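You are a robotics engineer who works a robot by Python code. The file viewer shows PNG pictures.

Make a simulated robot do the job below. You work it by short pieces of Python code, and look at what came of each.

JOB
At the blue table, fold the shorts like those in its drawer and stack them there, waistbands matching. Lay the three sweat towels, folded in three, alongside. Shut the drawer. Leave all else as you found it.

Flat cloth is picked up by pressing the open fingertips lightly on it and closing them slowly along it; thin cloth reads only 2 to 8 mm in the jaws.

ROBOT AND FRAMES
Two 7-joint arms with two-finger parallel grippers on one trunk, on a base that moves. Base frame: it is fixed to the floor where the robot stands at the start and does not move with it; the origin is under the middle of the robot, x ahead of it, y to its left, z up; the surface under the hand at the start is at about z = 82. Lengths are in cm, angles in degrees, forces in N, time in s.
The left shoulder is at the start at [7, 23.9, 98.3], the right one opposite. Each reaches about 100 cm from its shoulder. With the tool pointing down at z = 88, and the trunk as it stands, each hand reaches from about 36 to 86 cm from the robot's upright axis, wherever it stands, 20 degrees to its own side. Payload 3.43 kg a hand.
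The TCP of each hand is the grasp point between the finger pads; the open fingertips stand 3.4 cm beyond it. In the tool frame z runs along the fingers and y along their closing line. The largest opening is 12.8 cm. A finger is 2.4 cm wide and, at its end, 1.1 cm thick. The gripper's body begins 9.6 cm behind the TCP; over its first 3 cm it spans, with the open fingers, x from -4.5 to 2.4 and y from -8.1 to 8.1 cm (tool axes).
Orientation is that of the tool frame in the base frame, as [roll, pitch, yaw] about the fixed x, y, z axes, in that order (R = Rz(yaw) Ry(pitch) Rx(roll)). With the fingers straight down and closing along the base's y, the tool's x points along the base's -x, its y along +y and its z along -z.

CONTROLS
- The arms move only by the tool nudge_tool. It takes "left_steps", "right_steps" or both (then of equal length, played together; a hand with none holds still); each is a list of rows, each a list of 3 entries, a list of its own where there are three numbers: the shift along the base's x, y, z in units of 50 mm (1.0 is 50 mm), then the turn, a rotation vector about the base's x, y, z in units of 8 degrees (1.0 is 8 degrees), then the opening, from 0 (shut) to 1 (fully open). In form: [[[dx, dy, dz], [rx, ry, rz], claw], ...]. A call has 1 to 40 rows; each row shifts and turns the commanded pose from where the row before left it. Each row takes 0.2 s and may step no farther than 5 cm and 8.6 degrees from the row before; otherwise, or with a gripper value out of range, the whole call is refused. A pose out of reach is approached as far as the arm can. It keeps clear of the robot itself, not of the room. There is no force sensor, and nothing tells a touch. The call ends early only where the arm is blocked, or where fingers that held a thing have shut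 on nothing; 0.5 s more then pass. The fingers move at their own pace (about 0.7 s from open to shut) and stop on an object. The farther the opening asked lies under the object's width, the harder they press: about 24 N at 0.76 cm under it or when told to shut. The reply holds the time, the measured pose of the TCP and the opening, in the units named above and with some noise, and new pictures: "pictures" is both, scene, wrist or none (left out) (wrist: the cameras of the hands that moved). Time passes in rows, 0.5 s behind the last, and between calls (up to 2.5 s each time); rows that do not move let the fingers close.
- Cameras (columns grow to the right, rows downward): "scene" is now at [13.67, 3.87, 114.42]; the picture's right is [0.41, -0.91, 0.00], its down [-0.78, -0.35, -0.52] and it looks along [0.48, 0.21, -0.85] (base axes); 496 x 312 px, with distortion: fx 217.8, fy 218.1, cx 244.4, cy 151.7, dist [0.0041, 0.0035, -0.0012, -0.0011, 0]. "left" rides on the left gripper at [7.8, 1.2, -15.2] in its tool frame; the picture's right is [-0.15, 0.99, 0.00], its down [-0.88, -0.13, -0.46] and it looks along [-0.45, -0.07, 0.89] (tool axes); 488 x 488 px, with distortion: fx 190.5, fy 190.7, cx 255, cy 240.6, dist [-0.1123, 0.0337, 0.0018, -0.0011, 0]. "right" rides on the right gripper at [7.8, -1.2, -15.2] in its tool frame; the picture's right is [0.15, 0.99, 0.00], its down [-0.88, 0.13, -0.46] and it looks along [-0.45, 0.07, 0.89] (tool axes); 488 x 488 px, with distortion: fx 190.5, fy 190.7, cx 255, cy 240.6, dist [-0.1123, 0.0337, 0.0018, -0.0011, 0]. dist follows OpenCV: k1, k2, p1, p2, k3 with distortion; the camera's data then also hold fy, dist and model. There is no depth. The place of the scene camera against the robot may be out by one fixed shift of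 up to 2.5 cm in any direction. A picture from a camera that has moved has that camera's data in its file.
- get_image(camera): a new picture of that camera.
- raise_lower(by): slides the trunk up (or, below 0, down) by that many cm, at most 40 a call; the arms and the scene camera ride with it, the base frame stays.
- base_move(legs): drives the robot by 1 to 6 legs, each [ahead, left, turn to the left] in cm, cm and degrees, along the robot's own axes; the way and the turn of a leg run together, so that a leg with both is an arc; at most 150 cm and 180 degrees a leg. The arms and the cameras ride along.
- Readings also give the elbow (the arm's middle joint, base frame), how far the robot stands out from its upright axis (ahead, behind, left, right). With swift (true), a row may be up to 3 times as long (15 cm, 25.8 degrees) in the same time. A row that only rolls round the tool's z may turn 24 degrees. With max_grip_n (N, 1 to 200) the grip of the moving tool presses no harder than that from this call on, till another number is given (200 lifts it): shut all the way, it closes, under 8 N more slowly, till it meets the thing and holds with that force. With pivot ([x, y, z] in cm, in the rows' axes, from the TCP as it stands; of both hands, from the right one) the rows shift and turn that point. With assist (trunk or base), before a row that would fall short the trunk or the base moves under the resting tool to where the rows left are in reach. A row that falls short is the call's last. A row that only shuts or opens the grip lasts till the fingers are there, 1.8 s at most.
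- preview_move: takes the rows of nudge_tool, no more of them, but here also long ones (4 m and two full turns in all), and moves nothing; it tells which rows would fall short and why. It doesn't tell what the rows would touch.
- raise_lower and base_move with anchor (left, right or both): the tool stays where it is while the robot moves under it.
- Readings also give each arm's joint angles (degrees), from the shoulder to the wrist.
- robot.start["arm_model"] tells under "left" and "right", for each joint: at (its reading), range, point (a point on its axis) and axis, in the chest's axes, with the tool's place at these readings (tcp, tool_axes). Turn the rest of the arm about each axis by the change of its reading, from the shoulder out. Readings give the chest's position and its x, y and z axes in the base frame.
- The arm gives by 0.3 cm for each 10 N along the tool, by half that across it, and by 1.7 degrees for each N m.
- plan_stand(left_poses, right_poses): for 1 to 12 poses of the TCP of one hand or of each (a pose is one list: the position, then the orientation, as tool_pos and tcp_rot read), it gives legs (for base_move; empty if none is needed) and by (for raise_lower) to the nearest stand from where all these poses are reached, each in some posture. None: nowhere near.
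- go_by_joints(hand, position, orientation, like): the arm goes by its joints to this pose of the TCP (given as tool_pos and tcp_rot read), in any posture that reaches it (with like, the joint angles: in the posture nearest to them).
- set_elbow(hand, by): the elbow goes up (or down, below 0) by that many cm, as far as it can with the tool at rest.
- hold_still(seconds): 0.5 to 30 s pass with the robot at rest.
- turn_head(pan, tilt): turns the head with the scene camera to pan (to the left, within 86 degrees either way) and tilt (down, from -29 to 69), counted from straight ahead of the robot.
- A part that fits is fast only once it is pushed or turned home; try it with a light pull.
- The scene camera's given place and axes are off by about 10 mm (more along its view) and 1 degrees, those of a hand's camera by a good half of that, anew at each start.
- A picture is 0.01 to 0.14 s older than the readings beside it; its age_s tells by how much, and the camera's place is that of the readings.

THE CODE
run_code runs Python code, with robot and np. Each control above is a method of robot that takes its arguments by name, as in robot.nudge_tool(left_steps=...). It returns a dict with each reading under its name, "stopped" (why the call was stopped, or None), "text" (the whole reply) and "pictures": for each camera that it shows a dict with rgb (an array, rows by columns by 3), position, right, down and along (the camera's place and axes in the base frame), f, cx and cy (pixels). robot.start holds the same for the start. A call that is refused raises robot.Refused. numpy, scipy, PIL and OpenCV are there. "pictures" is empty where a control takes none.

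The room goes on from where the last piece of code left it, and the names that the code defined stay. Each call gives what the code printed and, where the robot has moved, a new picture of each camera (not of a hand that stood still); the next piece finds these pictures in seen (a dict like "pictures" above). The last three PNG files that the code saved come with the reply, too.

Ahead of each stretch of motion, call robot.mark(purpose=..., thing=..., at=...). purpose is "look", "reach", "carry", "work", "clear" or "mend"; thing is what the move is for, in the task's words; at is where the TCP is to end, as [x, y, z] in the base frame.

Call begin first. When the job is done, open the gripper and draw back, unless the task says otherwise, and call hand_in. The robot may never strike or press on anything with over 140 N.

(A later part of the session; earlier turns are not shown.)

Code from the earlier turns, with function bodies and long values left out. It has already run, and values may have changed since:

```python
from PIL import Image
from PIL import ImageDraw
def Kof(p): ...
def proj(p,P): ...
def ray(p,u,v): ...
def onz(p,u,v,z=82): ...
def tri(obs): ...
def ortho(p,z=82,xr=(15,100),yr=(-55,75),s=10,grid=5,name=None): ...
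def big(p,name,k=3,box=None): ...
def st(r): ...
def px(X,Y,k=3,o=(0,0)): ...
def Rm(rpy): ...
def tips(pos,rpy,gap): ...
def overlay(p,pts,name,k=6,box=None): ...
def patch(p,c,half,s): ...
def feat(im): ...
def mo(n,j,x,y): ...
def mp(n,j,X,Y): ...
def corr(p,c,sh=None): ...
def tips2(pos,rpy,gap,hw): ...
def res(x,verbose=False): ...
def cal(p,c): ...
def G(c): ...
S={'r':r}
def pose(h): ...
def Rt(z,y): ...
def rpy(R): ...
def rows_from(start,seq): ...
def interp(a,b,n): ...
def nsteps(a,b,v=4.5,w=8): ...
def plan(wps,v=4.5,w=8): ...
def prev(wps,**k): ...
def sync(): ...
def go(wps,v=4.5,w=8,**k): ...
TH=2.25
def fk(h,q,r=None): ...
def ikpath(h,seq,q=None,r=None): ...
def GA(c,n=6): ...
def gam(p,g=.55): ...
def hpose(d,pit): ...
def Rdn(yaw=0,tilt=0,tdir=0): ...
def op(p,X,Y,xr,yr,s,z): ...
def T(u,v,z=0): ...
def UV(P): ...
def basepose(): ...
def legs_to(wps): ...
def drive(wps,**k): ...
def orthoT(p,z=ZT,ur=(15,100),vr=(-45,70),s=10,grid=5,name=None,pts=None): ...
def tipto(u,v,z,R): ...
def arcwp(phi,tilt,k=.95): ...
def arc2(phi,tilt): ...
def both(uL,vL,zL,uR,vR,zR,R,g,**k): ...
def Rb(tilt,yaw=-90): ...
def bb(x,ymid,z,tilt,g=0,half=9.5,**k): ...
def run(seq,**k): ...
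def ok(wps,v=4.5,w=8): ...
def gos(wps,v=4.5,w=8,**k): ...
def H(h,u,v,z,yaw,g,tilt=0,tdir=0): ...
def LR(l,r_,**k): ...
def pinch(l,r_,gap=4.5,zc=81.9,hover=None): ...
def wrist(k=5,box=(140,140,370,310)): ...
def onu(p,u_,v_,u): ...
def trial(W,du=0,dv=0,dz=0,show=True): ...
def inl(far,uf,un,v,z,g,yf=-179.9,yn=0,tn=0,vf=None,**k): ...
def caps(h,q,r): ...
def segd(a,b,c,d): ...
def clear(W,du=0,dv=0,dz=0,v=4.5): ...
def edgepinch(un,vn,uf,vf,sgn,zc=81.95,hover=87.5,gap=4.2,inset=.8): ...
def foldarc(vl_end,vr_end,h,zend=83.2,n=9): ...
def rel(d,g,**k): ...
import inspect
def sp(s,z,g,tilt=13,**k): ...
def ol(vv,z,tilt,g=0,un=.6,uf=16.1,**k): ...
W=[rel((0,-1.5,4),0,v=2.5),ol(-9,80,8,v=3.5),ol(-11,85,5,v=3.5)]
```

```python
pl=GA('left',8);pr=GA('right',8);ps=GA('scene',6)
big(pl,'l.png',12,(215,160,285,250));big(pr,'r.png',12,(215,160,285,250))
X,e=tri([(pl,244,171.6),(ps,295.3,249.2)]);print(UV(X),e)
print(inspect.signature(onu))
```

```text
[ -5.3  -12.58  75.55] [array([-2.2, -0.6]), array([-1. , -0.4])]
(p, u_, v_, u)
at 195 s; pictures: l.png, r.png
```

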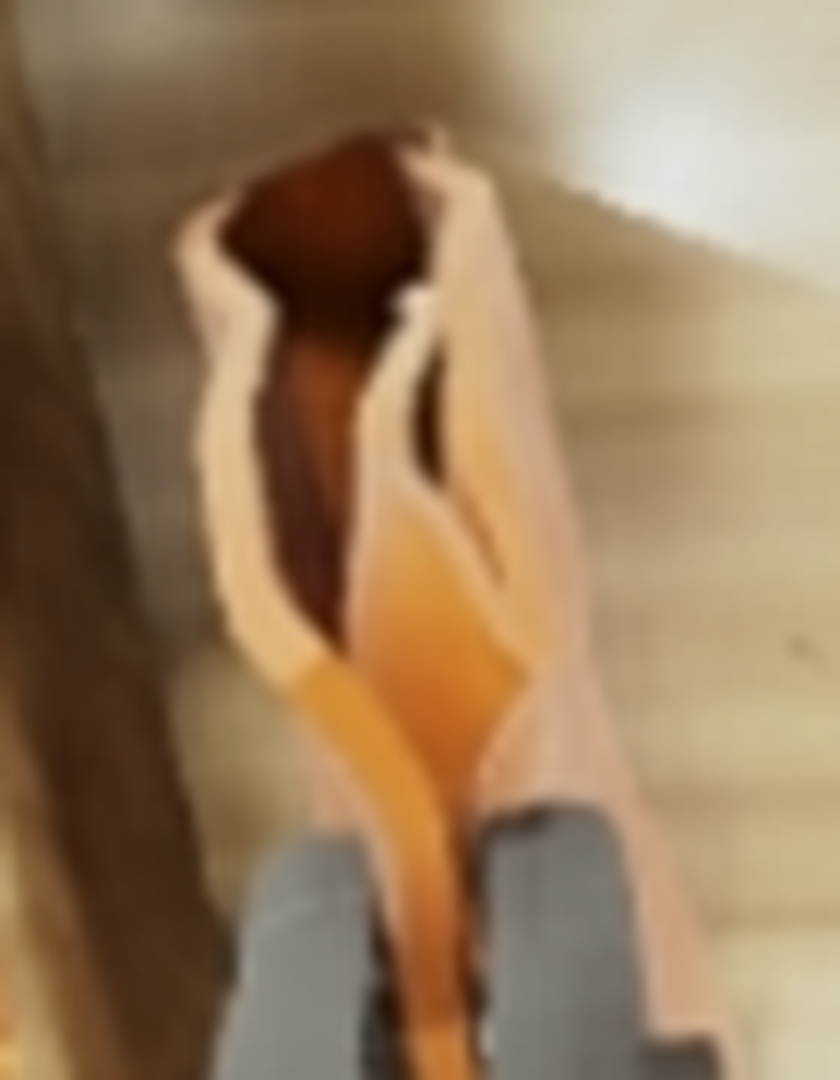

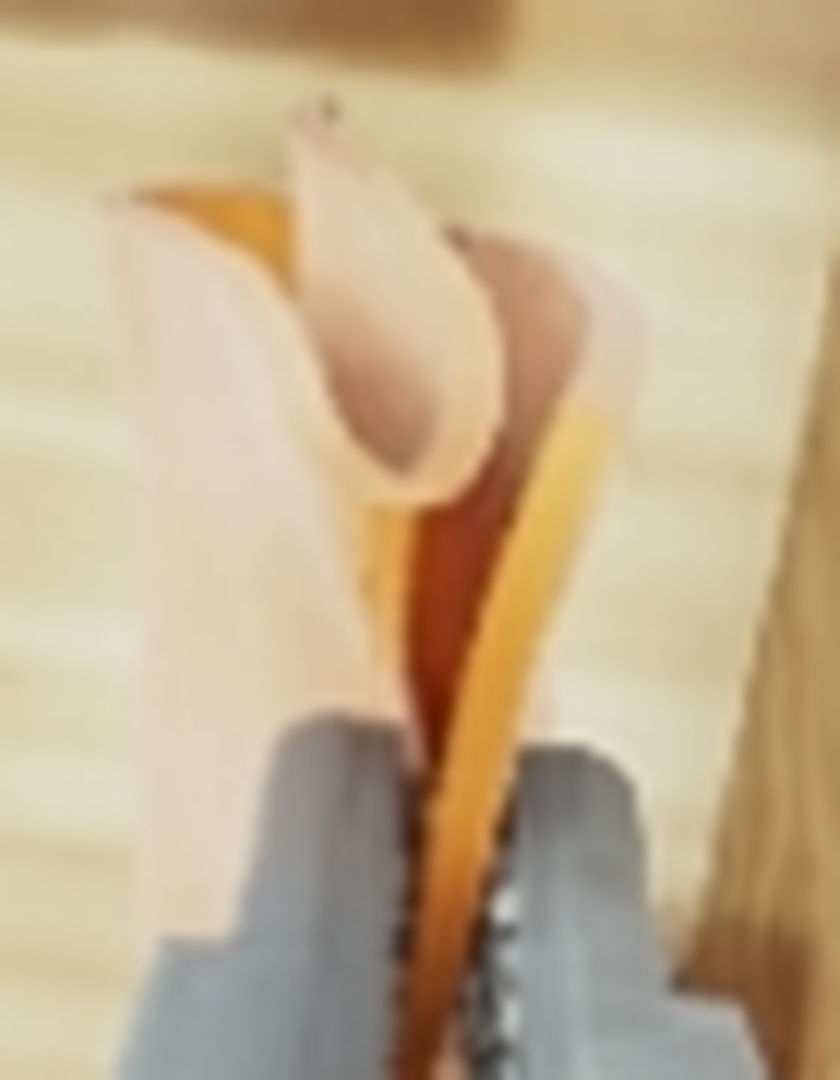

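```python
def o2(vv,z,tilt,g=0,**k): return ol(vv,z,tilt,g,1.8,17.3,**k)
W=[o2(-14.4,83,3,v=2.5),o2(-14.2,81.3,5,v=1.7),o2(-11.6,79.2,11,v=3.4),o2(-8.6,76.6,17,v=4),o2(-5.8,73.8,22,v=4),o2(-4.0,71.6,25,v=3),o2(-3.3,70.4,25,v=1.5)]
W2=[o2(-2.2,71.1,25,3.2/12.8,n=2),o2(-1.3,73.2,22,3.2/12.8),o2(-1.5,79,10,3.2/12.8,v=3.5)]
print(clear(W+W2))
robot.mark(purpose='mend',thing='orange sweat towel',at=[float(x) for x in W[-1]['left'][0]])
gos(W+W2)
wrist(6,(170,150,330,330))
pl=GA('left',4);pr=GA('right',4)
a=orthoT(pl,70.5,(-10,27),(-20,8),20,2);b=orthoT(pr,70.5,(-10,27),(-20,8),20,2)
M=Image.new('RGB',(a.width*2,a.height));M.paste(a,(0,0));M.paste(b,(a.width,0));M.save('o.png')
```

```text
([5, 5, 5, 5, 5, 5, 5, 5, 5, 5, 5, 5, 5, 5, 5, 5, 5, 5], np.float64(0.0))
left uv [ 1.55 -1.06 82.44] [-169.8, 0.2, -177.6] err [-0.24 -0.16  0.09] 0.3 gap 3.25 q [  70   16 -107  118   58  -71  108] t 199.7
right uv [17.11 -1.04 82.39] [170.0, -0.3, 2.2] err [-0.18 -0.14  0.04] 0.4 gap 3.2 q [  83   11 -117   93 -100   73   86] t 199.7
at 200 s; pictures: scene, right, left, w.png, o.png
```

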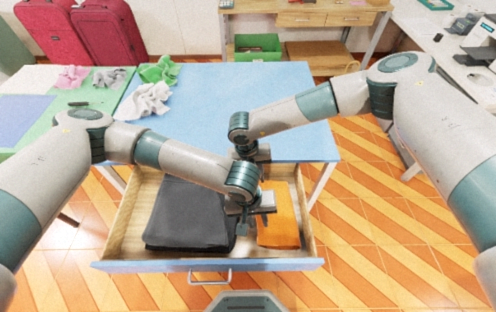

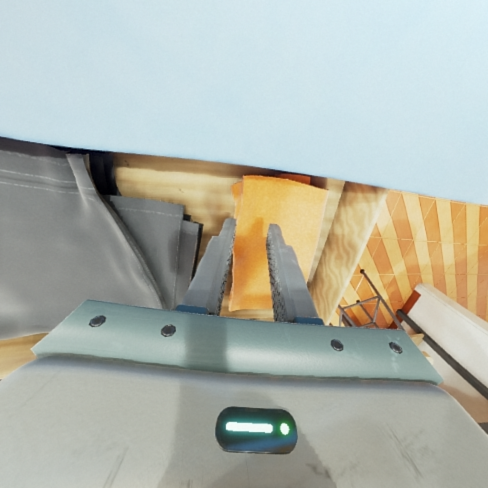

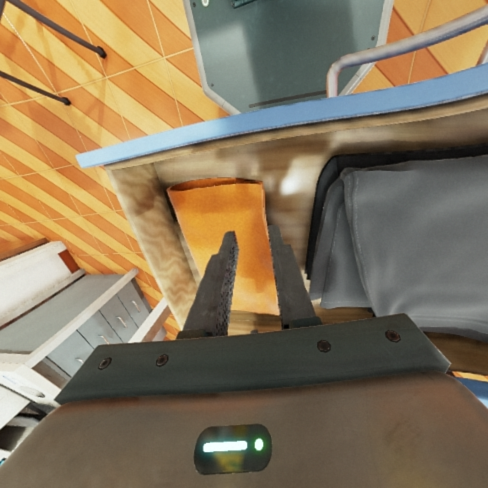

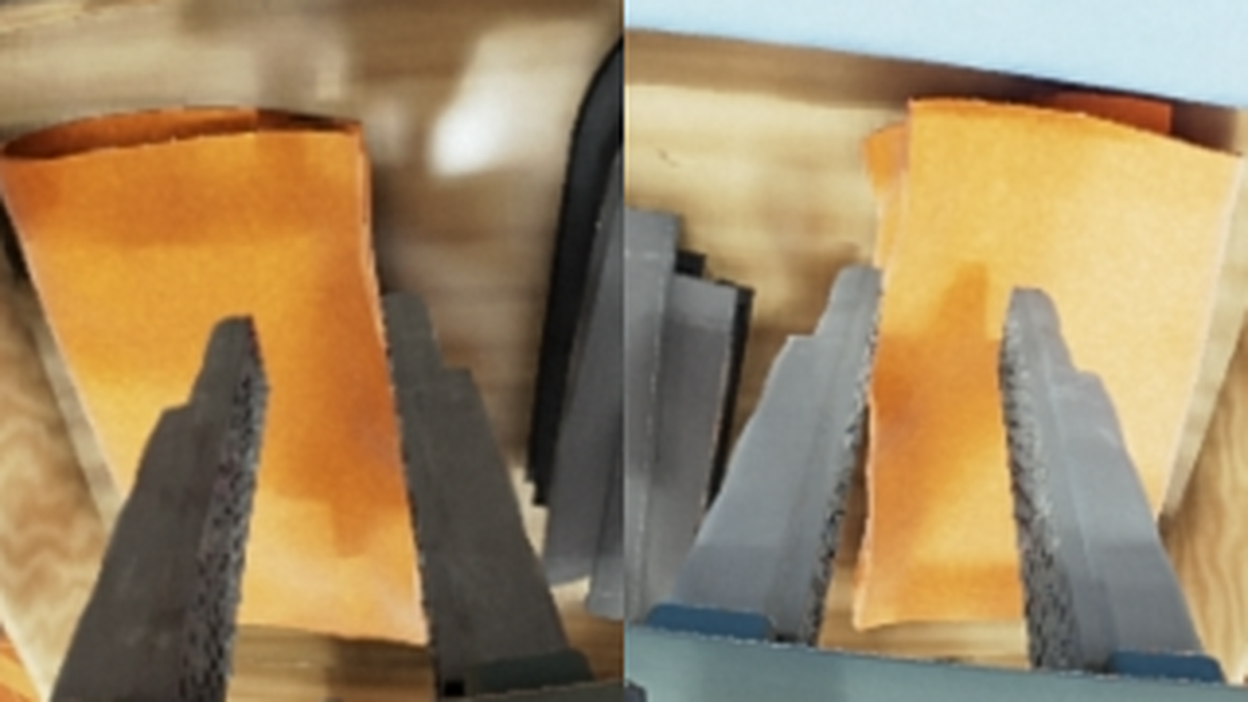

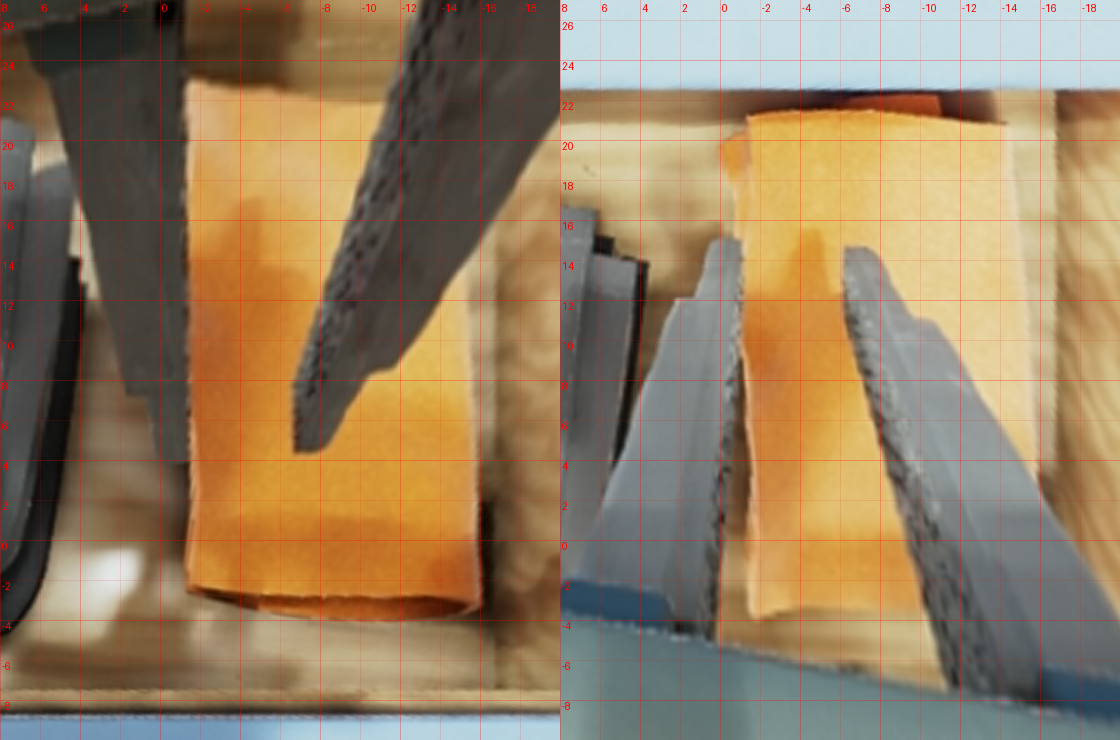

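```python
ps=GA('scene',8);big(ps,'s.png',9,(100,45,200,135))
orthoT(ps,82.5,(35,95),(20,70),14,5,'o.png')
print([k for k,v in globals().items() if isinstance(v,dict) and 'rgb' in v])
```

```text
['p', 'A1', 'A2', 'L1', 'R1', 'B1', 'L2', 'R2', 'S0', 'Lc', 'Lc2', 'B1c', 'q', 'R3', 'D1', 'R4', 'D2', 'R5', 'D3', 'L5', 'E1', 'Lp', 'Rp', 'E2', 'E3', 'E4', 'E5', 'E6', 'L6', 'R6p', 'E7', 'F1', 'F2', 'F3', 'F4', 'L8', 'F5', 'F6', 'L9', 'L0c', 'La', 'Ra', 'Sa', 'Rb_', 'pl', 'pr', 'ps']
at 200 s; pictures: s.png, o.png
```

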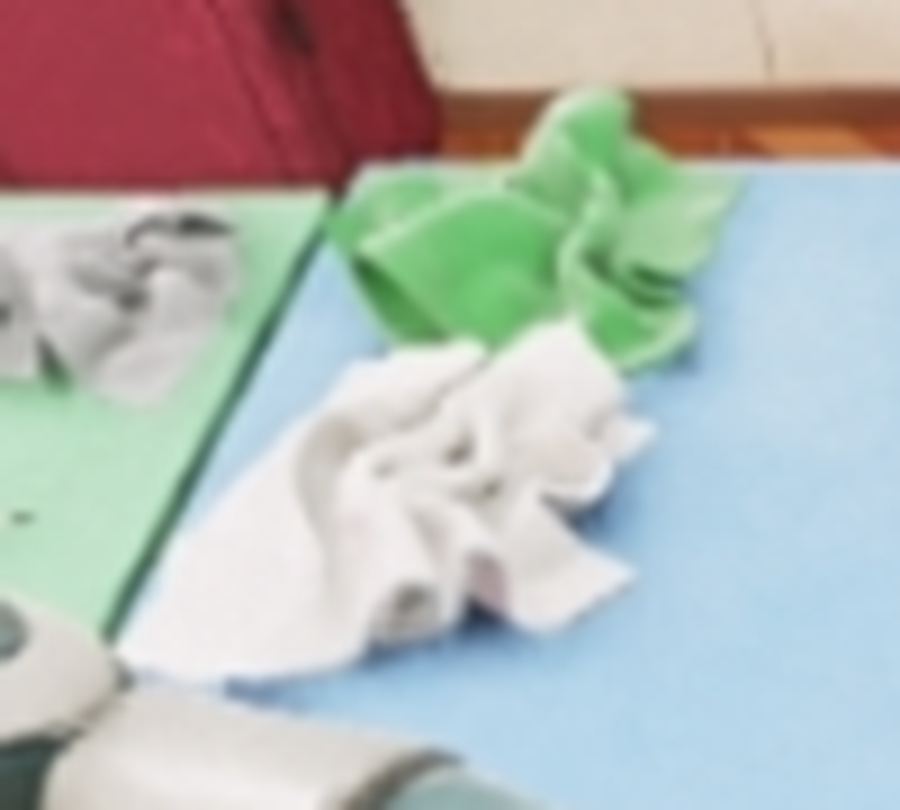

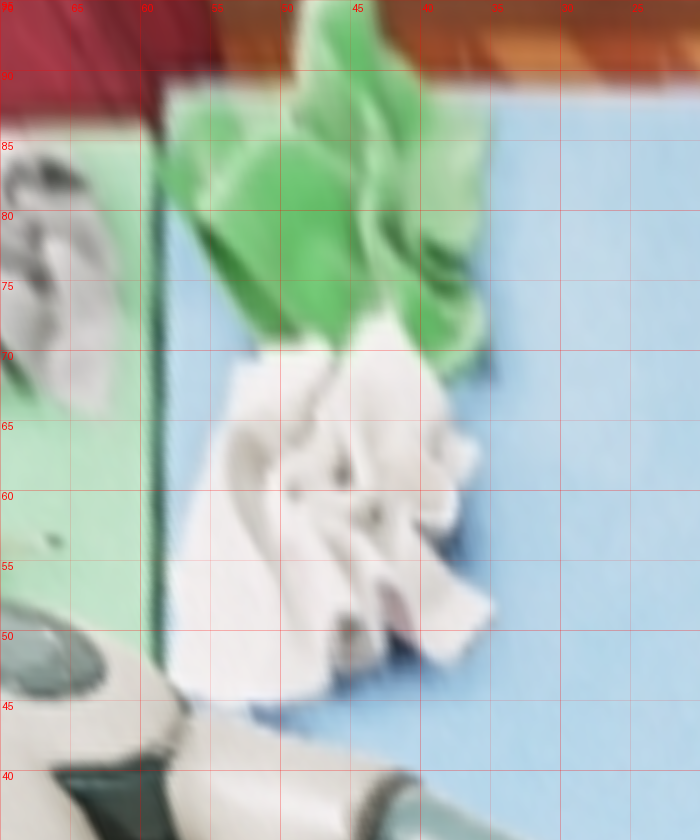

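```python
import time
def sim2d(path,a=12.5,L=41.,Lg=1.5,side=1,N=28,mu=.8,z0=0,jaw=2.1,th=.36,dt=4e-4,snap=6,air=2.0,rel_t=0.6):
    """path: list of (t,v,z,tilt) of fingertip; short flap on +v side if side=1"""
    h=L/(N-1);s=np.arange(N)*h-a;path=np.array(path,float)
    def jawpos(t):
        v,z,ti=[np.interp(t,path[:,0],path[:,i]) for i in(1,2,3)];ti=np.radians(ti)
        up=np.array([np.sin(ti),np.cos(ti)]);y=np.array([np.cos(ti),-np.sin(ti)])
        return np.array([v,z])+np.outer(jaw-np.abs(s),up)+np.outer(-np.sign(s)*side*th/2*1.05,y)
    X=jawpos(0);V=np.zeros_like(X);held=np.abs(s)<=jaw+.3
    l0=np.full(N-1,h);hh=held[:-1]&held[1:]
    ks=1.2e6/h;B=981*Lg**3/h**2/h*h;kc=4e5
    I,J=np.meshgrid(np.arange(N),np.arange(N-1),indexing='ij');far=(I<J-1)|(I>J+2)
    Tend=path[-1,0];n=int((Tend+rel_t)/dt);out=[]
    for k in range(n):
        t=k*dt;F=np.zeros_like(X);F[:,1]-=981;F-=air*V
        E=X[1:]-X[:-1];l=np.hypot(E[:,0],E[:,1]);e=E/l[:,None]
        dv=((V[1:]-V[:-1])*e).sum(1);f=(ks*(l-l0)+150*dv)
        if t<Tend: f[hh]=0
        else: f=np.clip(f,-3e4,3e4)
        F[:-1]+=f[:,None]*e;F[1:]-=f[:,None]*e
        nn=np.stack([-e[:,1],e[:,0]],1);om=((V[1:]-V[:-1])*nn).sum(1)/l
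        ang=np.arctan2(e[:-1,0]*e[1:,1]-e[:-1,1]*e[1:,0],(e[:-1]*e[1:]).sum(1));M=B*(ang+.02*(om[1:]-om[:-1]))
        tq=np.zeros(N-1);tq[:-1]+=M;tq[1:]-=M;g=(tq/h)[:,None]*nn;F[1:]+=g;F[:-1]-=g
        if k%25==0:
            D=X[:,None]-X[None,:-1];w=np.clip((D*E[None]).sum(2)/l**2,0,1);d=np.linalg.norm(D-w[...,None]*E[None],axis=2);ii,jj=np.nonzero(far&(d<th+.6))
        if len(ii):
            D=X[ii]-X[jj];w=np.clip((D*E[jj]).sum(1)/l[jj]**2,0,1);R=D-w[:,None]*E[jj];d=np.hypot(R[:,0],R[:,1])+1e-9;nr=R/d[:,None]
            vr=V[ii]-(V[jj]*(1-w[:,None])+V[jj+1]*w[:,None]);vn=(vr*nr).sum(1);fn=np.maximum(0,np.where(d<th,kc*(th-d)-100*vn,0))
            vt=vr-vn[:,None]*nr;sp_=np.hypot(vt[:,0],vt[:,1])+1e-9;ft=np.minimum(mu*fn,sp_*.12/dt)
            c=fn[:,None]*nr-ft[:,None]*vt/sp_[:,None]
            np.add.at(F,ii,c);np.add.at(F,jj,-c*(1-w[:,None]));np.add.at(F,jj+1,-c*w[:,None])
        pen=z0+th/2-X[:,1];fn=np.maximum(0,np.where(pen>0,kc*pen-200*V[:,1],0));F[:,1]+=fn
        F[:,0]-=np.sign(V[:,0])*np.minimum(mu*fn,np.abs(V[:,0])*.4/dt)
        V+=F*dt;X+=V*dt
        if t<Tend:
            P=jawpos(t);V[held]=0;X[held]=P[held]
        if k%(n//snap)==0: out.append(X.copy())
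    out.append(X.copy());return out
def draw(runs,name,k=14):
    Wd=24*k;im=Image.new('RGB',(Wd*len(runs),32*k),'white');D=ImageDraw.Draw(im)
    for j,out in enumerate(runs):
        for v in range(-18,5,2): D.line([(j*Wd+(4-v)*k,0),(j*Wd+(4-v)*k,32*k)],fill=(235,235,235));D.text((j*Wd+(4-v)*k-5,31*k),str(v),fill='black')
        for i,X in enumerate(out):
            c='red' if i==len(out)-1 else (170,170,220)
            D.line([(j*Wd+(4-x)*k,(30.5-z)*k) for x,z in X],fill=c,width=2 if c=='red' else 1)
    im.save(name)
t0=time.time()
P1=[(0,-1.8,28,0),(.6,-2.2,26.3,0),(2,-14.8,14,0),(2.4,-14.6,13,0),(3.6,-3.3,1.8,25)]
r1=sim2d(P1,snap=10);print(time.time()-t0)
r2=sim2d(P1,a=13.2,side=-1,snap=10)
draw([r1,r2],'o.png',20)
```

```text
1.1734271049499512
at 200 s; pictures: o.png
```

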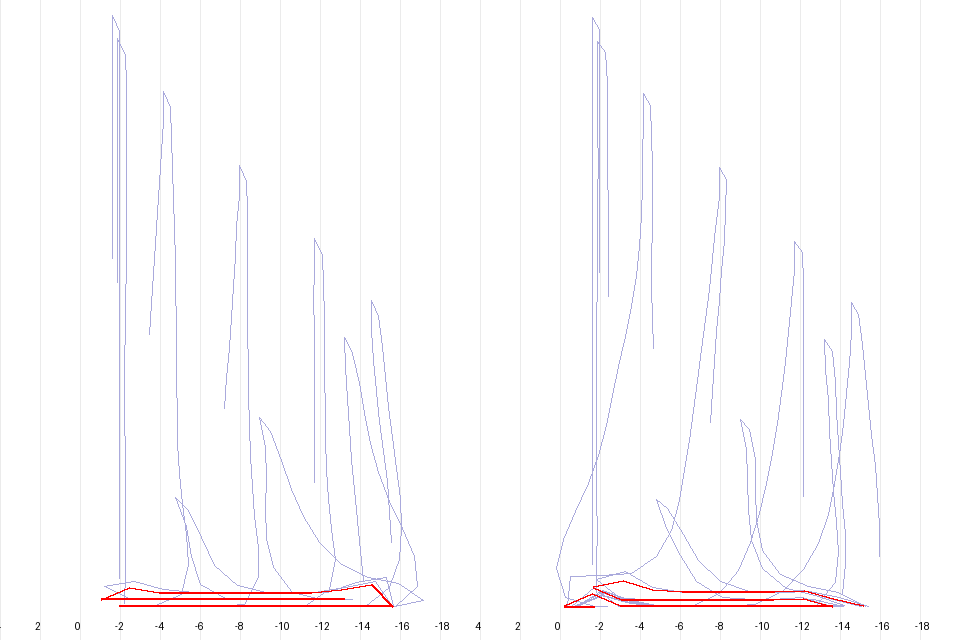

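```python
from scipy.ndimage import gaussian_filter1d
def smooth(rows):
    rows=np.array(rows,float);t=np.arange(len(rows))*.2+.3;tt=np.arange(0,t[-1]+.35,.02)
    return np.column_stack([tt]+[gaussian_filter1d(np.interp(tt,t,rows[:,i]),4,mode='nearest') for i in range(3)])
RA=[(-1.5,27.8,0),(-4,26.9,0),(-7,25.3,0),(-9.5,22.6,0),(-11.8,19.6,0),(-13.6,16.6,0),(-14.3,14.2,0),(-13.6,12.2,3),(-11.6,9.8,9),(-9,7.1,15),(-6.4,4.6,20),(-4.4,2.7,24),(-3.3,1.7,25)]
runs=[];t0=time.time()
for z0,Lg,mu in[(0,1.5,.8),(1,1.5,.8),(-1,1.5,.8),(0,2.3,.8),(1,2.3,.5),(-1,1.1,1.0)]:
    R_=np.array(RA);R_[:,1]-=z0*np.linspace(1,.3,len(R_))
    runs.append(sim2d(smooth(R_),a=12.3,Lg=Lg,mu=mu,snap=12))
print(time.time()-t0)
draw(runs[:3],'o.png',16);draw(runs[3:],'o2.png',16)
```

```text
6.1548848152160645
at 200 s; pictures: o.png, o2.png
```

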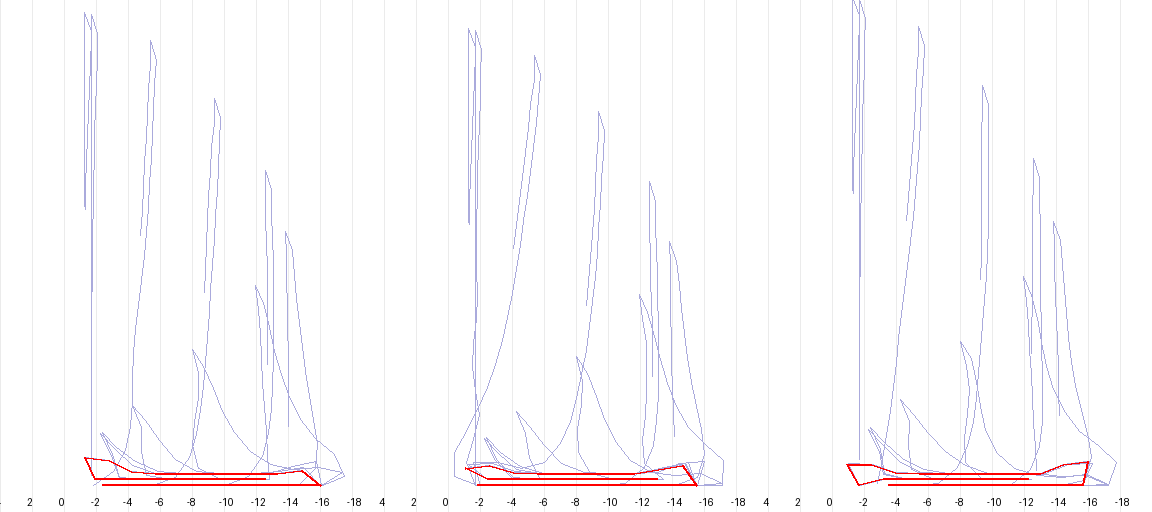

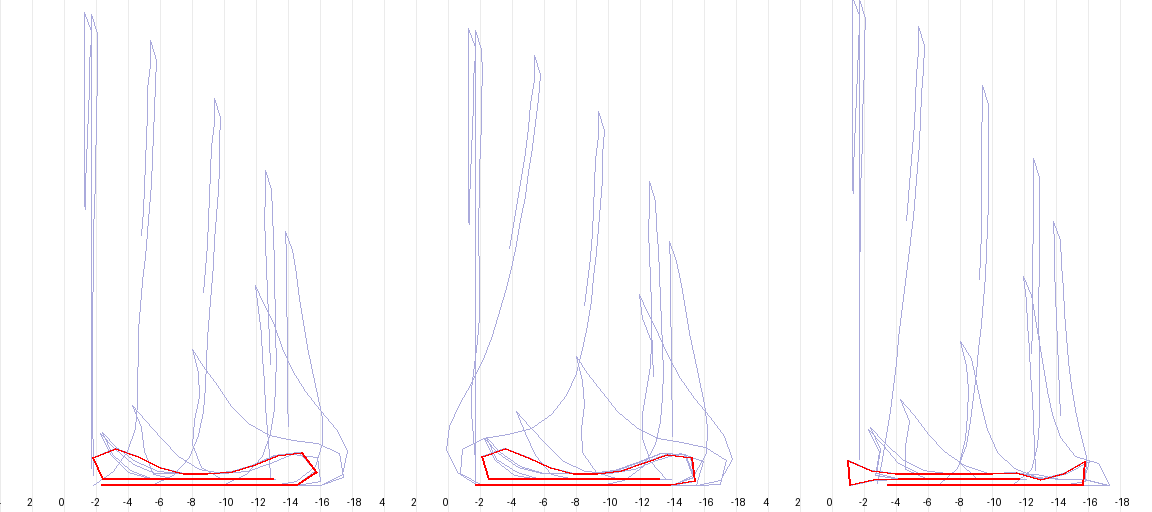

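```python
print(UV(S['r']['chest position']),S['r']['robot x, y, heading'])
def tr(W,u,v,z):
    c=UV(S['r']['chest position']);b=UV(np.array(list(S['r']['robot x, y, heading'][:2])+[0]))
    t=trial(W,u-b[0],v-b[1],z-c[2]);return 'ok' if 'every row' in t else t[:170].replace('\n',' ')
up=inl('right',25,8,0,95,.3)
Wr=[inl('right',48.5,30.5,3,90,.35),inl('right',48.5,30.5,3,81.9,.35),inl('right',48.5,30.5,3,110,0),inl('right',18,0,-1.5,110,0),inl('right',18,0,-1.5,98,0),inl('right',18,0,-14,85,0),ol(-3,72,25,0,0,18)]
for u in(-36,-32,-28,-25):
  for v in (0,-6,6):
    for z in(128,120):
        print(u,v,z,tr(Wr,u,v,z))
```

```text
[-37.4    2.78 128.45] [-38.27, 1.16, 2.5]
-36 0 128 left hand would fall short: row 1, 2 (row 1: the arm would meet the other arm; short by 4.9 cm and 1.0 degrees; another posture of the arm reaches the last pose) right ha
-36 0 120 left hand would fall short: row 1, 2, 3, 4 (row 1: the arm would meet the other arm; short by 4.3 cm and 1.0 degrees; another posture of the arm reaches the last pose) ri
-36 -6 128 left hand would fall short: row 1, 2, 3, 4 (row 1: the arm would meet the other arm; short by 3.5 cm and 1.0 degrees; another posture of the arm reaches the last pose) ri
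-36 -6 120 left hand would fall short: row 1, 2, 3 (row 1: the arm would meet the other arm; short by 7.4 cm and 2.0 degrees; another posture of the arm reaches the last pose) right
-36 6 128 left hand would fall short: row 1, 3 (row 1: the arm would meet the other arm; short by 3.2 cm and 1.0 degrees; another posture of the arm reaches the last pose) right ha
-36 6 120 left hand would fall short: row 1, 2, 3, 4 (row 1: the arm would meet the other arm; short by 4.7 cm and 1.0 degrees; another posture of the arm reaches the last pose) ri
-32 0 128 left hand would fall short: row 1, 3 (row 1: the arm would meet the other arm; short by 2.2 cm and 1.0 degrees; another posture of the arm reaches the last pose) right ha
-32 0 120 left hand would fall short: row 1, 3 (row 1: the arm would meet the other arm; short by 1.1 cm and 0.0 degrees; another posture of the arm reaches the last pose) right ha
-32 -6 128 left hand would fall short: row 3 (row 3: the arm would meet the other arm; short by 12.9 cm and 0.0 degrees; another posture of the arm reaches the last pose) right hand
-32 -6 120 left hand would fall short: row 3, 4 (row 3: the arm would meet the other arm; short by 15.4 cm and 0.0 degrees; another posture of the arm reaches the last pose) right h
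-32 6 128 right hand would fall short: row 2, 3 (row 2: the arm would meet the other arm; short by 6.7 cm and 0.0 degrees; another posture of the arm reaches the last pose)
-32 6 120 left hand would fall short: row 3 (row 3: the arm would meet the other arm; short by 2.6 cm and 0.0 degrees; another posture of the arm reaches the last pose) right hand 
-28 0 128 ok
-28 0 120 ok
-28 -6 128 left hand would fall short: row 4, 5, 6 (row 4: joint 4 at its end (1 is at the shoulder); short by 2.0 cm and 0.0 degrees; another posture of the arm reaches the last po
-28 -6 120 left hand would fall short: row 5, 6 (row 5: joint 4 at its end (1 is at the shoulder); short by 7.1 cm and 0.0 degrees; another posture of the arm reaches the last pose)
-28 6 128 ok
-28 6 120 ok
-25 0 128 left hand would fall short: row 5, 6, 7 (row 5: the arm would meet the robot's body; short by 11.3 cm and 0.0 degrees; another posture of the arm reaches the last pose)
-25 0 120 left hand would fall short: row 5, 6, 7 (row 5: the arm would meet the robot's body; short by 11.0 cm and 0.0 degrees; another posture of the arm reaches the last pose)
-25 -6 128 left hand would fall short: row 4, 5, 6, 7 (row 4: joint 4 at its end (1 is at the shoulder); short by 5.6 cm and 0.0 degrees; another posture of the arm reaches the last
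-25 -6 120 left hand would fall short: row 5, 6, 7 (row 5: joint 4 at its end (1 is at the shoulder); short by 11.1 cm and 0.0 degrees; the last pose is in reach with the trunk move
-25 6 128 left hand would fall short: row 5, 6, 7 (row 5: the arm would meet the robot's body; short by 11.3 cm and 0.0 degrees; another posture of the arm reaches the last pose)
-25 6 120 left hand would fall short: row 5, 6, 7 (row 5: the arm would meet the robot's body; short by 11.0 cm and 0.0 degrees; another posture of the arm reaches the last pose)
at 200 s; pictures: scene
```

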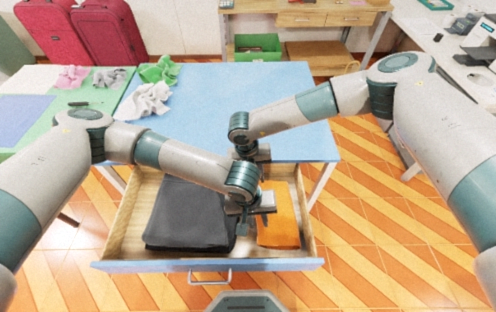

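```python
g0=4.4/12.8
Wt=[inl('right',17,1.6,0,90,g0),LR((22,32,95,0,g0),(24,10,95,-179.9,g0))]
print(clear(Wt),ok(Wt))
# as seen from stand A
Wa=[LR((44.2,54.3,95,0,g0),(46.2,32.3,95,-179.9,g0)),LR((49.5,57,88,0,g0),(51.3,38.7,81.9,-179.9,g0)),LR((49.5,55,81.9,0,g0),(51.3,33,84,-179.9,0)),LR((45,45,108,0,0),(45,15,108,-179.9,0)),LR((50,37.5,106,0,0),(50,2.5,106,-179.9,0)),LR((29,37.5,82.6,0,0),(29,2.5,82.6,-179.9,0)),
    LR((29,39,92,0,g0),(45,10,92,-179.9,g0)),inl('right',48.5,30.5,28,90,g0),inl('right',48.5,30.5,28,81.9,g0),inl('right',48.5,30.5,28,100,0),inl('right',39,21,20.5,110,0)]
for s_ in[(-16,25,128),(-16,22,128),(-13,25,128),(-18,25,128)]: print(s_,tr(Wa,*s_))
```

```text
([5, 5, 4, 4, 2, 1, 0, -1, 0, 2, 4, 6], np.float64(0.0)) True
(-16, 25, 128) ok
(-16, 22, 128) ok
(-13, 25, 128) ok
(-18, 25, 128) ok
at 200 s; pictures: scene
```

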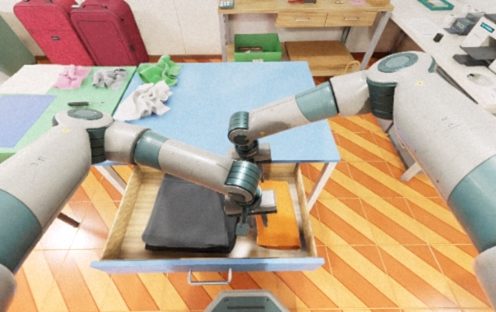

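```python
Wt=[LR((1.8,3,87,0,g0),(17,-1,87,-179.9,g0)),LR((8,22,93,0,g0),(20,4,93,-179.9,g0)),LR((23,33,95,0,g0),(25,11,95,-179.9,g0))]
c=clear(Wt);print(c)
assert min(c[0])>=3
robot.mark(purpose='reach',thing='white sweat towel',at=[float(x) for x in T(45,55,98.4)])
gos(Wt)
b=T(-16,25,0);drive([(b[0],b[1],TH)])
ps=GA('scene',6);pl=GA('left',6);pr=GA('right',6)
im=[orthoT(p_,82.2,(40,75),(28,63),13,5) for p_ in(ps,pl,pr)]
M=Image.new('RGB',(im[0].width*3,im[0].height));[M.paste(x,(i*im[0].width,0)) for i,x in enumerate(im)];M.save('o.png')
```

```text
([5, 5, 5, 4, 4, 5, 6, 5, 5, 5, 5, 6], np.float64(0.0))
left uv [22.74 33.   98.51] [-179.8, 0.1, -177.6] err [-0.26 -0.01  0.11] 0.3 gap 4.45 q [  92   49 -101  102   89  -80   53] t 202.7
right uv [24.77 10.99 98.46] [179.8, 0.1, 2.2] err [-0.23 -0.02  0.06] 0.3 gap 4.39 q [  92    2 -104   77  -85   78   74] t 202.7
stopped: None | clock: 205.7 | left_tool_pos: [43.13, 56.41, 98.46] | left_tcp_rot: [-179.9, 0.2, -177.9] | left_finger_gap: 4.45 | right_tool_pos: [45.93, 34.46, 98.47] | right_tcp_rot: [-180.0, -0.1, 1.9] | right_finger_gap: 4.39 | robot x, y, heading: [-16.79, 23.9, 2.0] | chest position: [-15.95, 24.32, 128.33]
at 206 s; pictures: scene, right, left, o.png
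```

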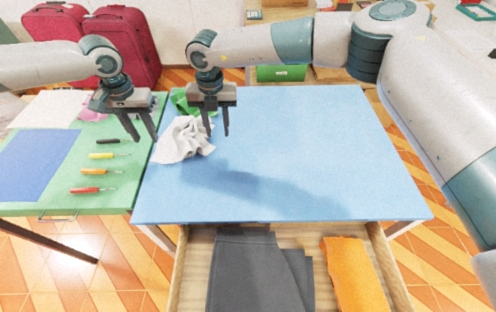

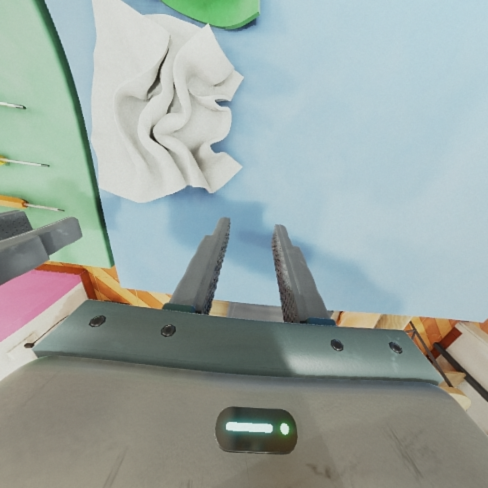

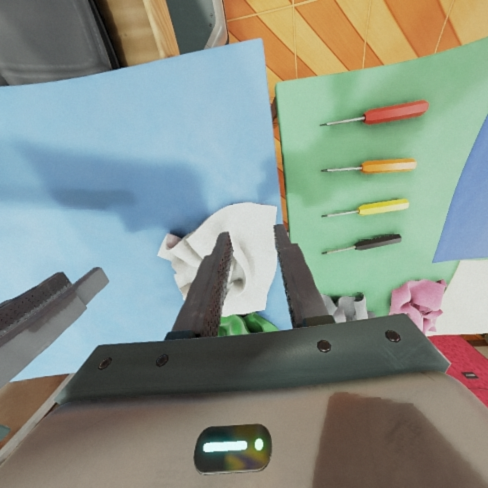

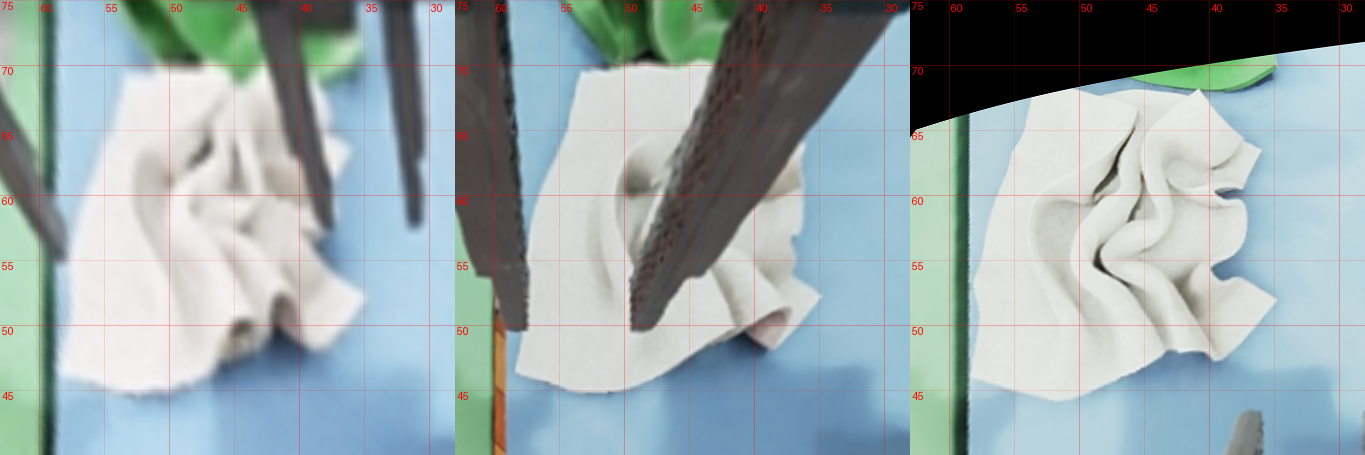

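```python
gr=3.9/12.8;gl=4.3/12.8
R_=lambda u,vv,z,g:H('right',u,vv,z,-179.9,g);L_=lambda u,vv,z,g:H('left',u,vv,z,0,g)
W=[{**R_(51.7,37.9,86.5,gr),**L_(47.0,58.5,91,gl)},{**R_(51.7,37.9,83.2,gr),'v':2.5},{**R_(51.7,37.9,81.9,gr),'v':.7},{**R_(51.7,39.4,81.9,0),'n':6},{'n':2},
   {**R_(50,33,85,0),**L_(47.7,55.3,86.5,gl),'v':3.5},{**R_(49,30,87,0),**L_(47.7,55.3,83.2,gl),'v':2.5},{**L_(47.7,55.3,81.9,gl),'v':.7},{**L_(47.7,53.55,81.9,0),'n':7},{'n':2}]
c=clear(W);print(c)
robot.mark(purpose='reach',thing='white sweat towel',at=[float(x) for x in T(47.7,53.55,85.3)])
gos(W)
wrist(5)
```

```text
([6, 6, 6, 6, 7, 7, 8, 8, 7, 7, 7, 7, 6, 6, 6, 6, 6, 6, 8, 10, 10, 10, 10, 10, 9, 9, 9, 9, 8, 8, 8], np.float64(0.0))
left uv [47.74 53.64 85.77] [-179.9, 0.4, -177.8] err [0.04 0.09 0.47] 0.4 gap 0.78 q [  80   43 -104   90   82  -69   50] t 212.0
right uv [48.89 29.96 90.44] [180.0, -0.1, 2.5] err [-0.1  -0.04  0.04] 0.2 gap 0.0 q [  86    4 -107   73  -89   72   69] t 212.0
at 212 s; pictures: scene, right, left, w.png
```

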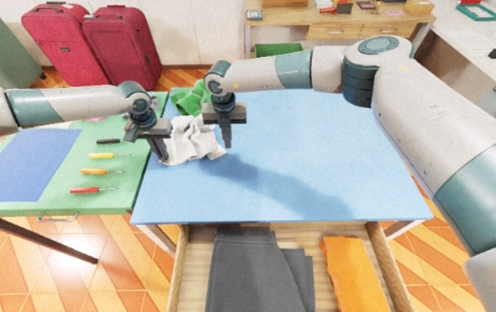

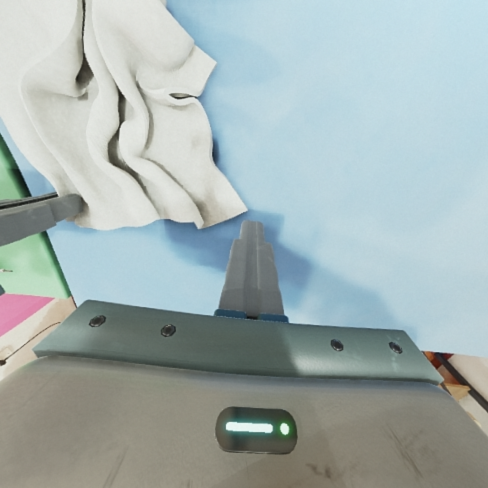

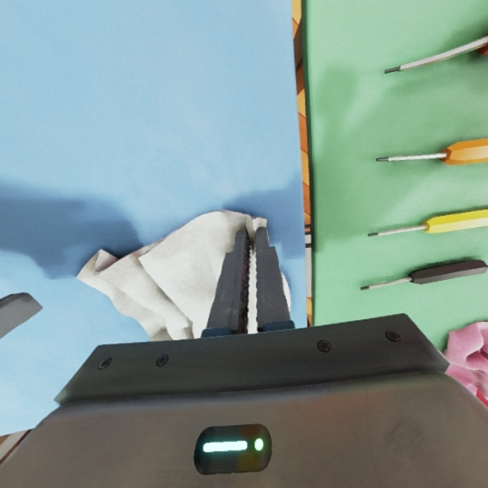

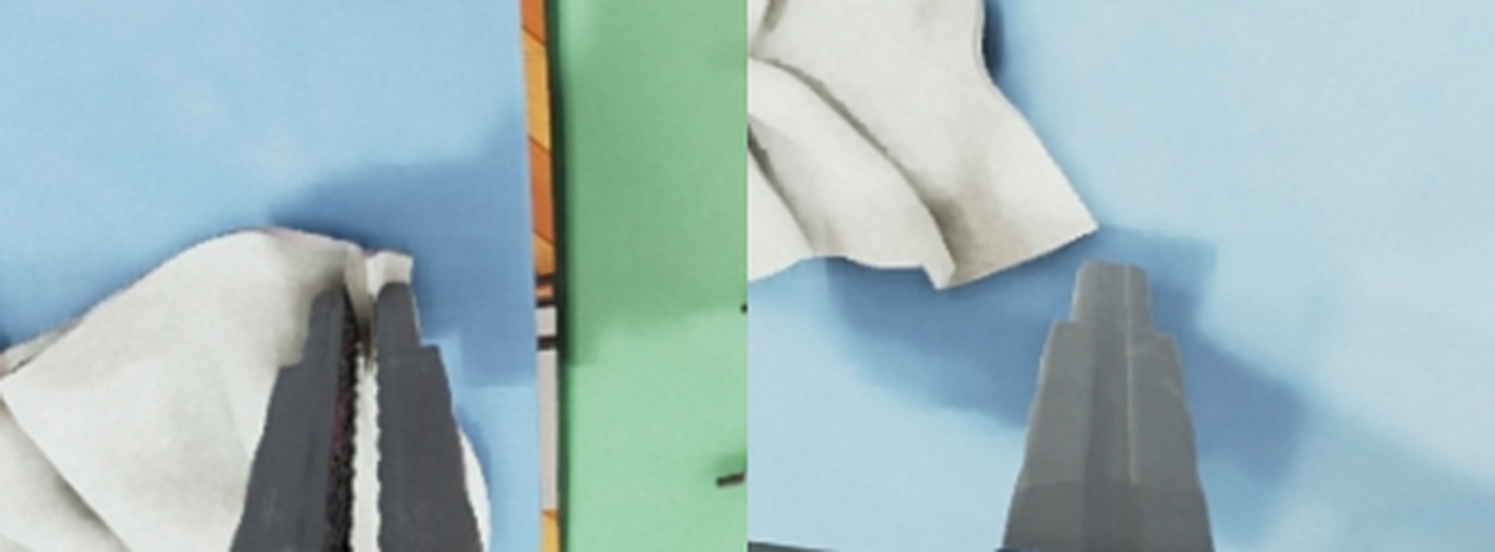

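```python
ps=GA('scene',6);pl2=GA('left',6);pr2=GA('right',6)
im=[orthoT(p_,82.2,(42,60),(29,47),25,2) for p_ in(pr,pl2,pr2)]
M=Image.new('RGB',(im[0].width*3,im[0].height));[M.paste(x,(i*im[0].width,0)) for i,x in enumerate(im)];M.save('o.png')
big(pl2,'l.png',8,(65,215,185,335));big(pr2,'r.png',8,(150,130,270,250))
```

```text
at 212 s; pictures: o.png, l.png, r.png
```

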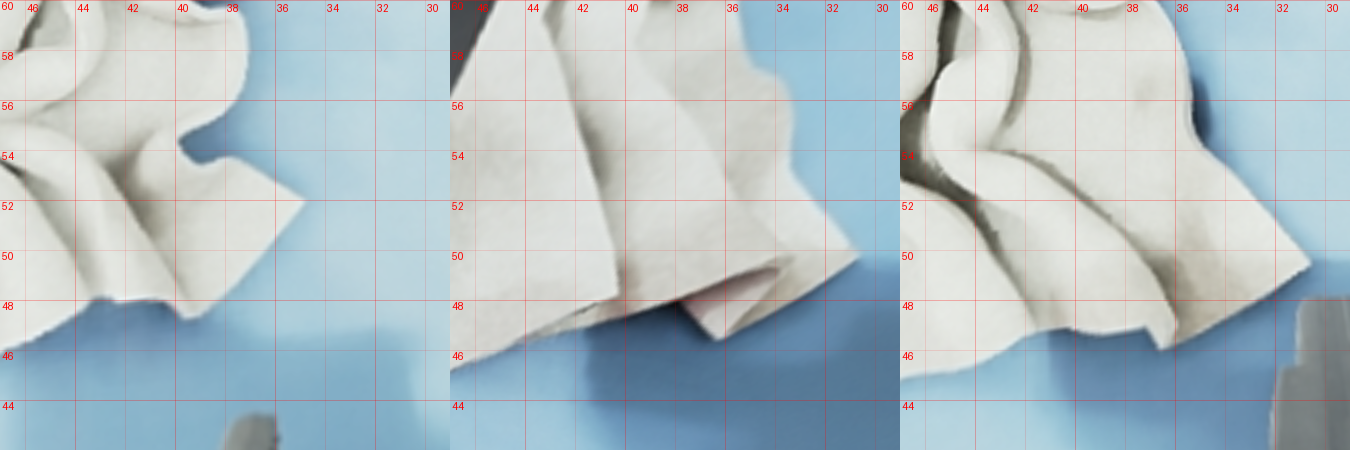

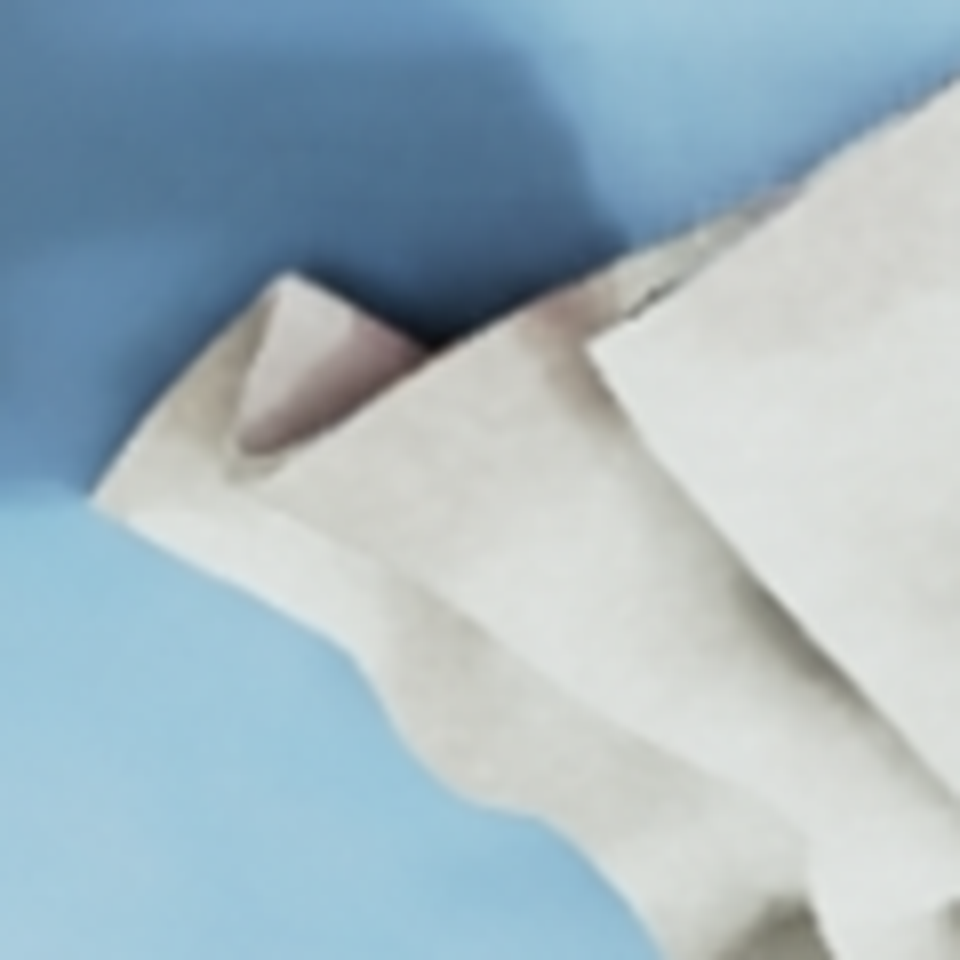

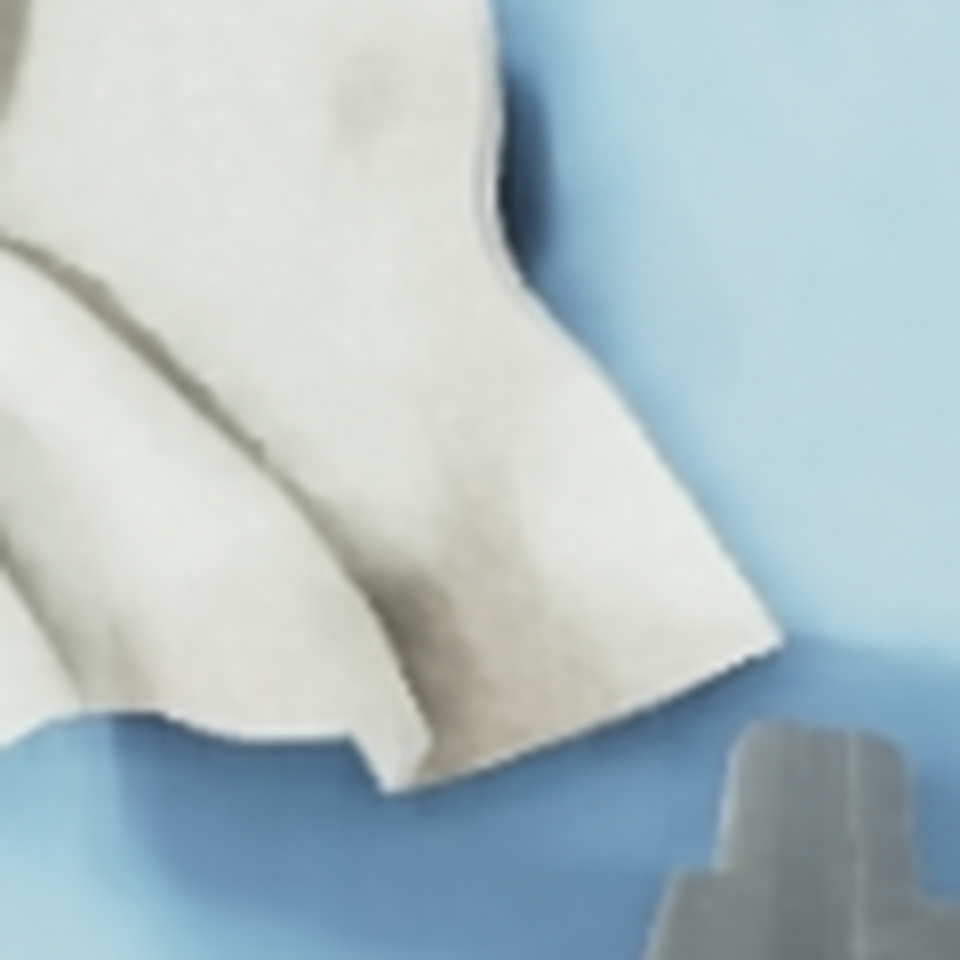

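```python
R2_=lambda s,z,g:H('right',50.5+.26*s,34.4+.97*s,z,-195,g)
g_=4.4/12.8
W=[{**R2_(0,85,g_),'n':3},{**R2_(0,83.1,g_),'v':2.5},{**R2_(0,81.85,g_),'v':.7},{**R2_(1.75,81.85,0),'n':7},{'n':2}]
print(clear(W))
robot.mark(purpose='mend',thing='white sweat towel',at=[float(x) for x in W[3]['right'][0]])
gos(W)
wrist(5)
```

```text
([6, 5, 3, 3, 3, 3, 3, 3, 3, 2, 2, 2, 2, 2, 2], np.float64(0.0))
right uv [50.98 35.97 86.04] [-179.7, 0.3, -12.7] err [ 0.03 -0.13  0.79] 0.4 gap 0.0 q [  80   -7 -106   53  -89   72   76] t 215.2
at 215 s; pictures: scene, right, w.png
```

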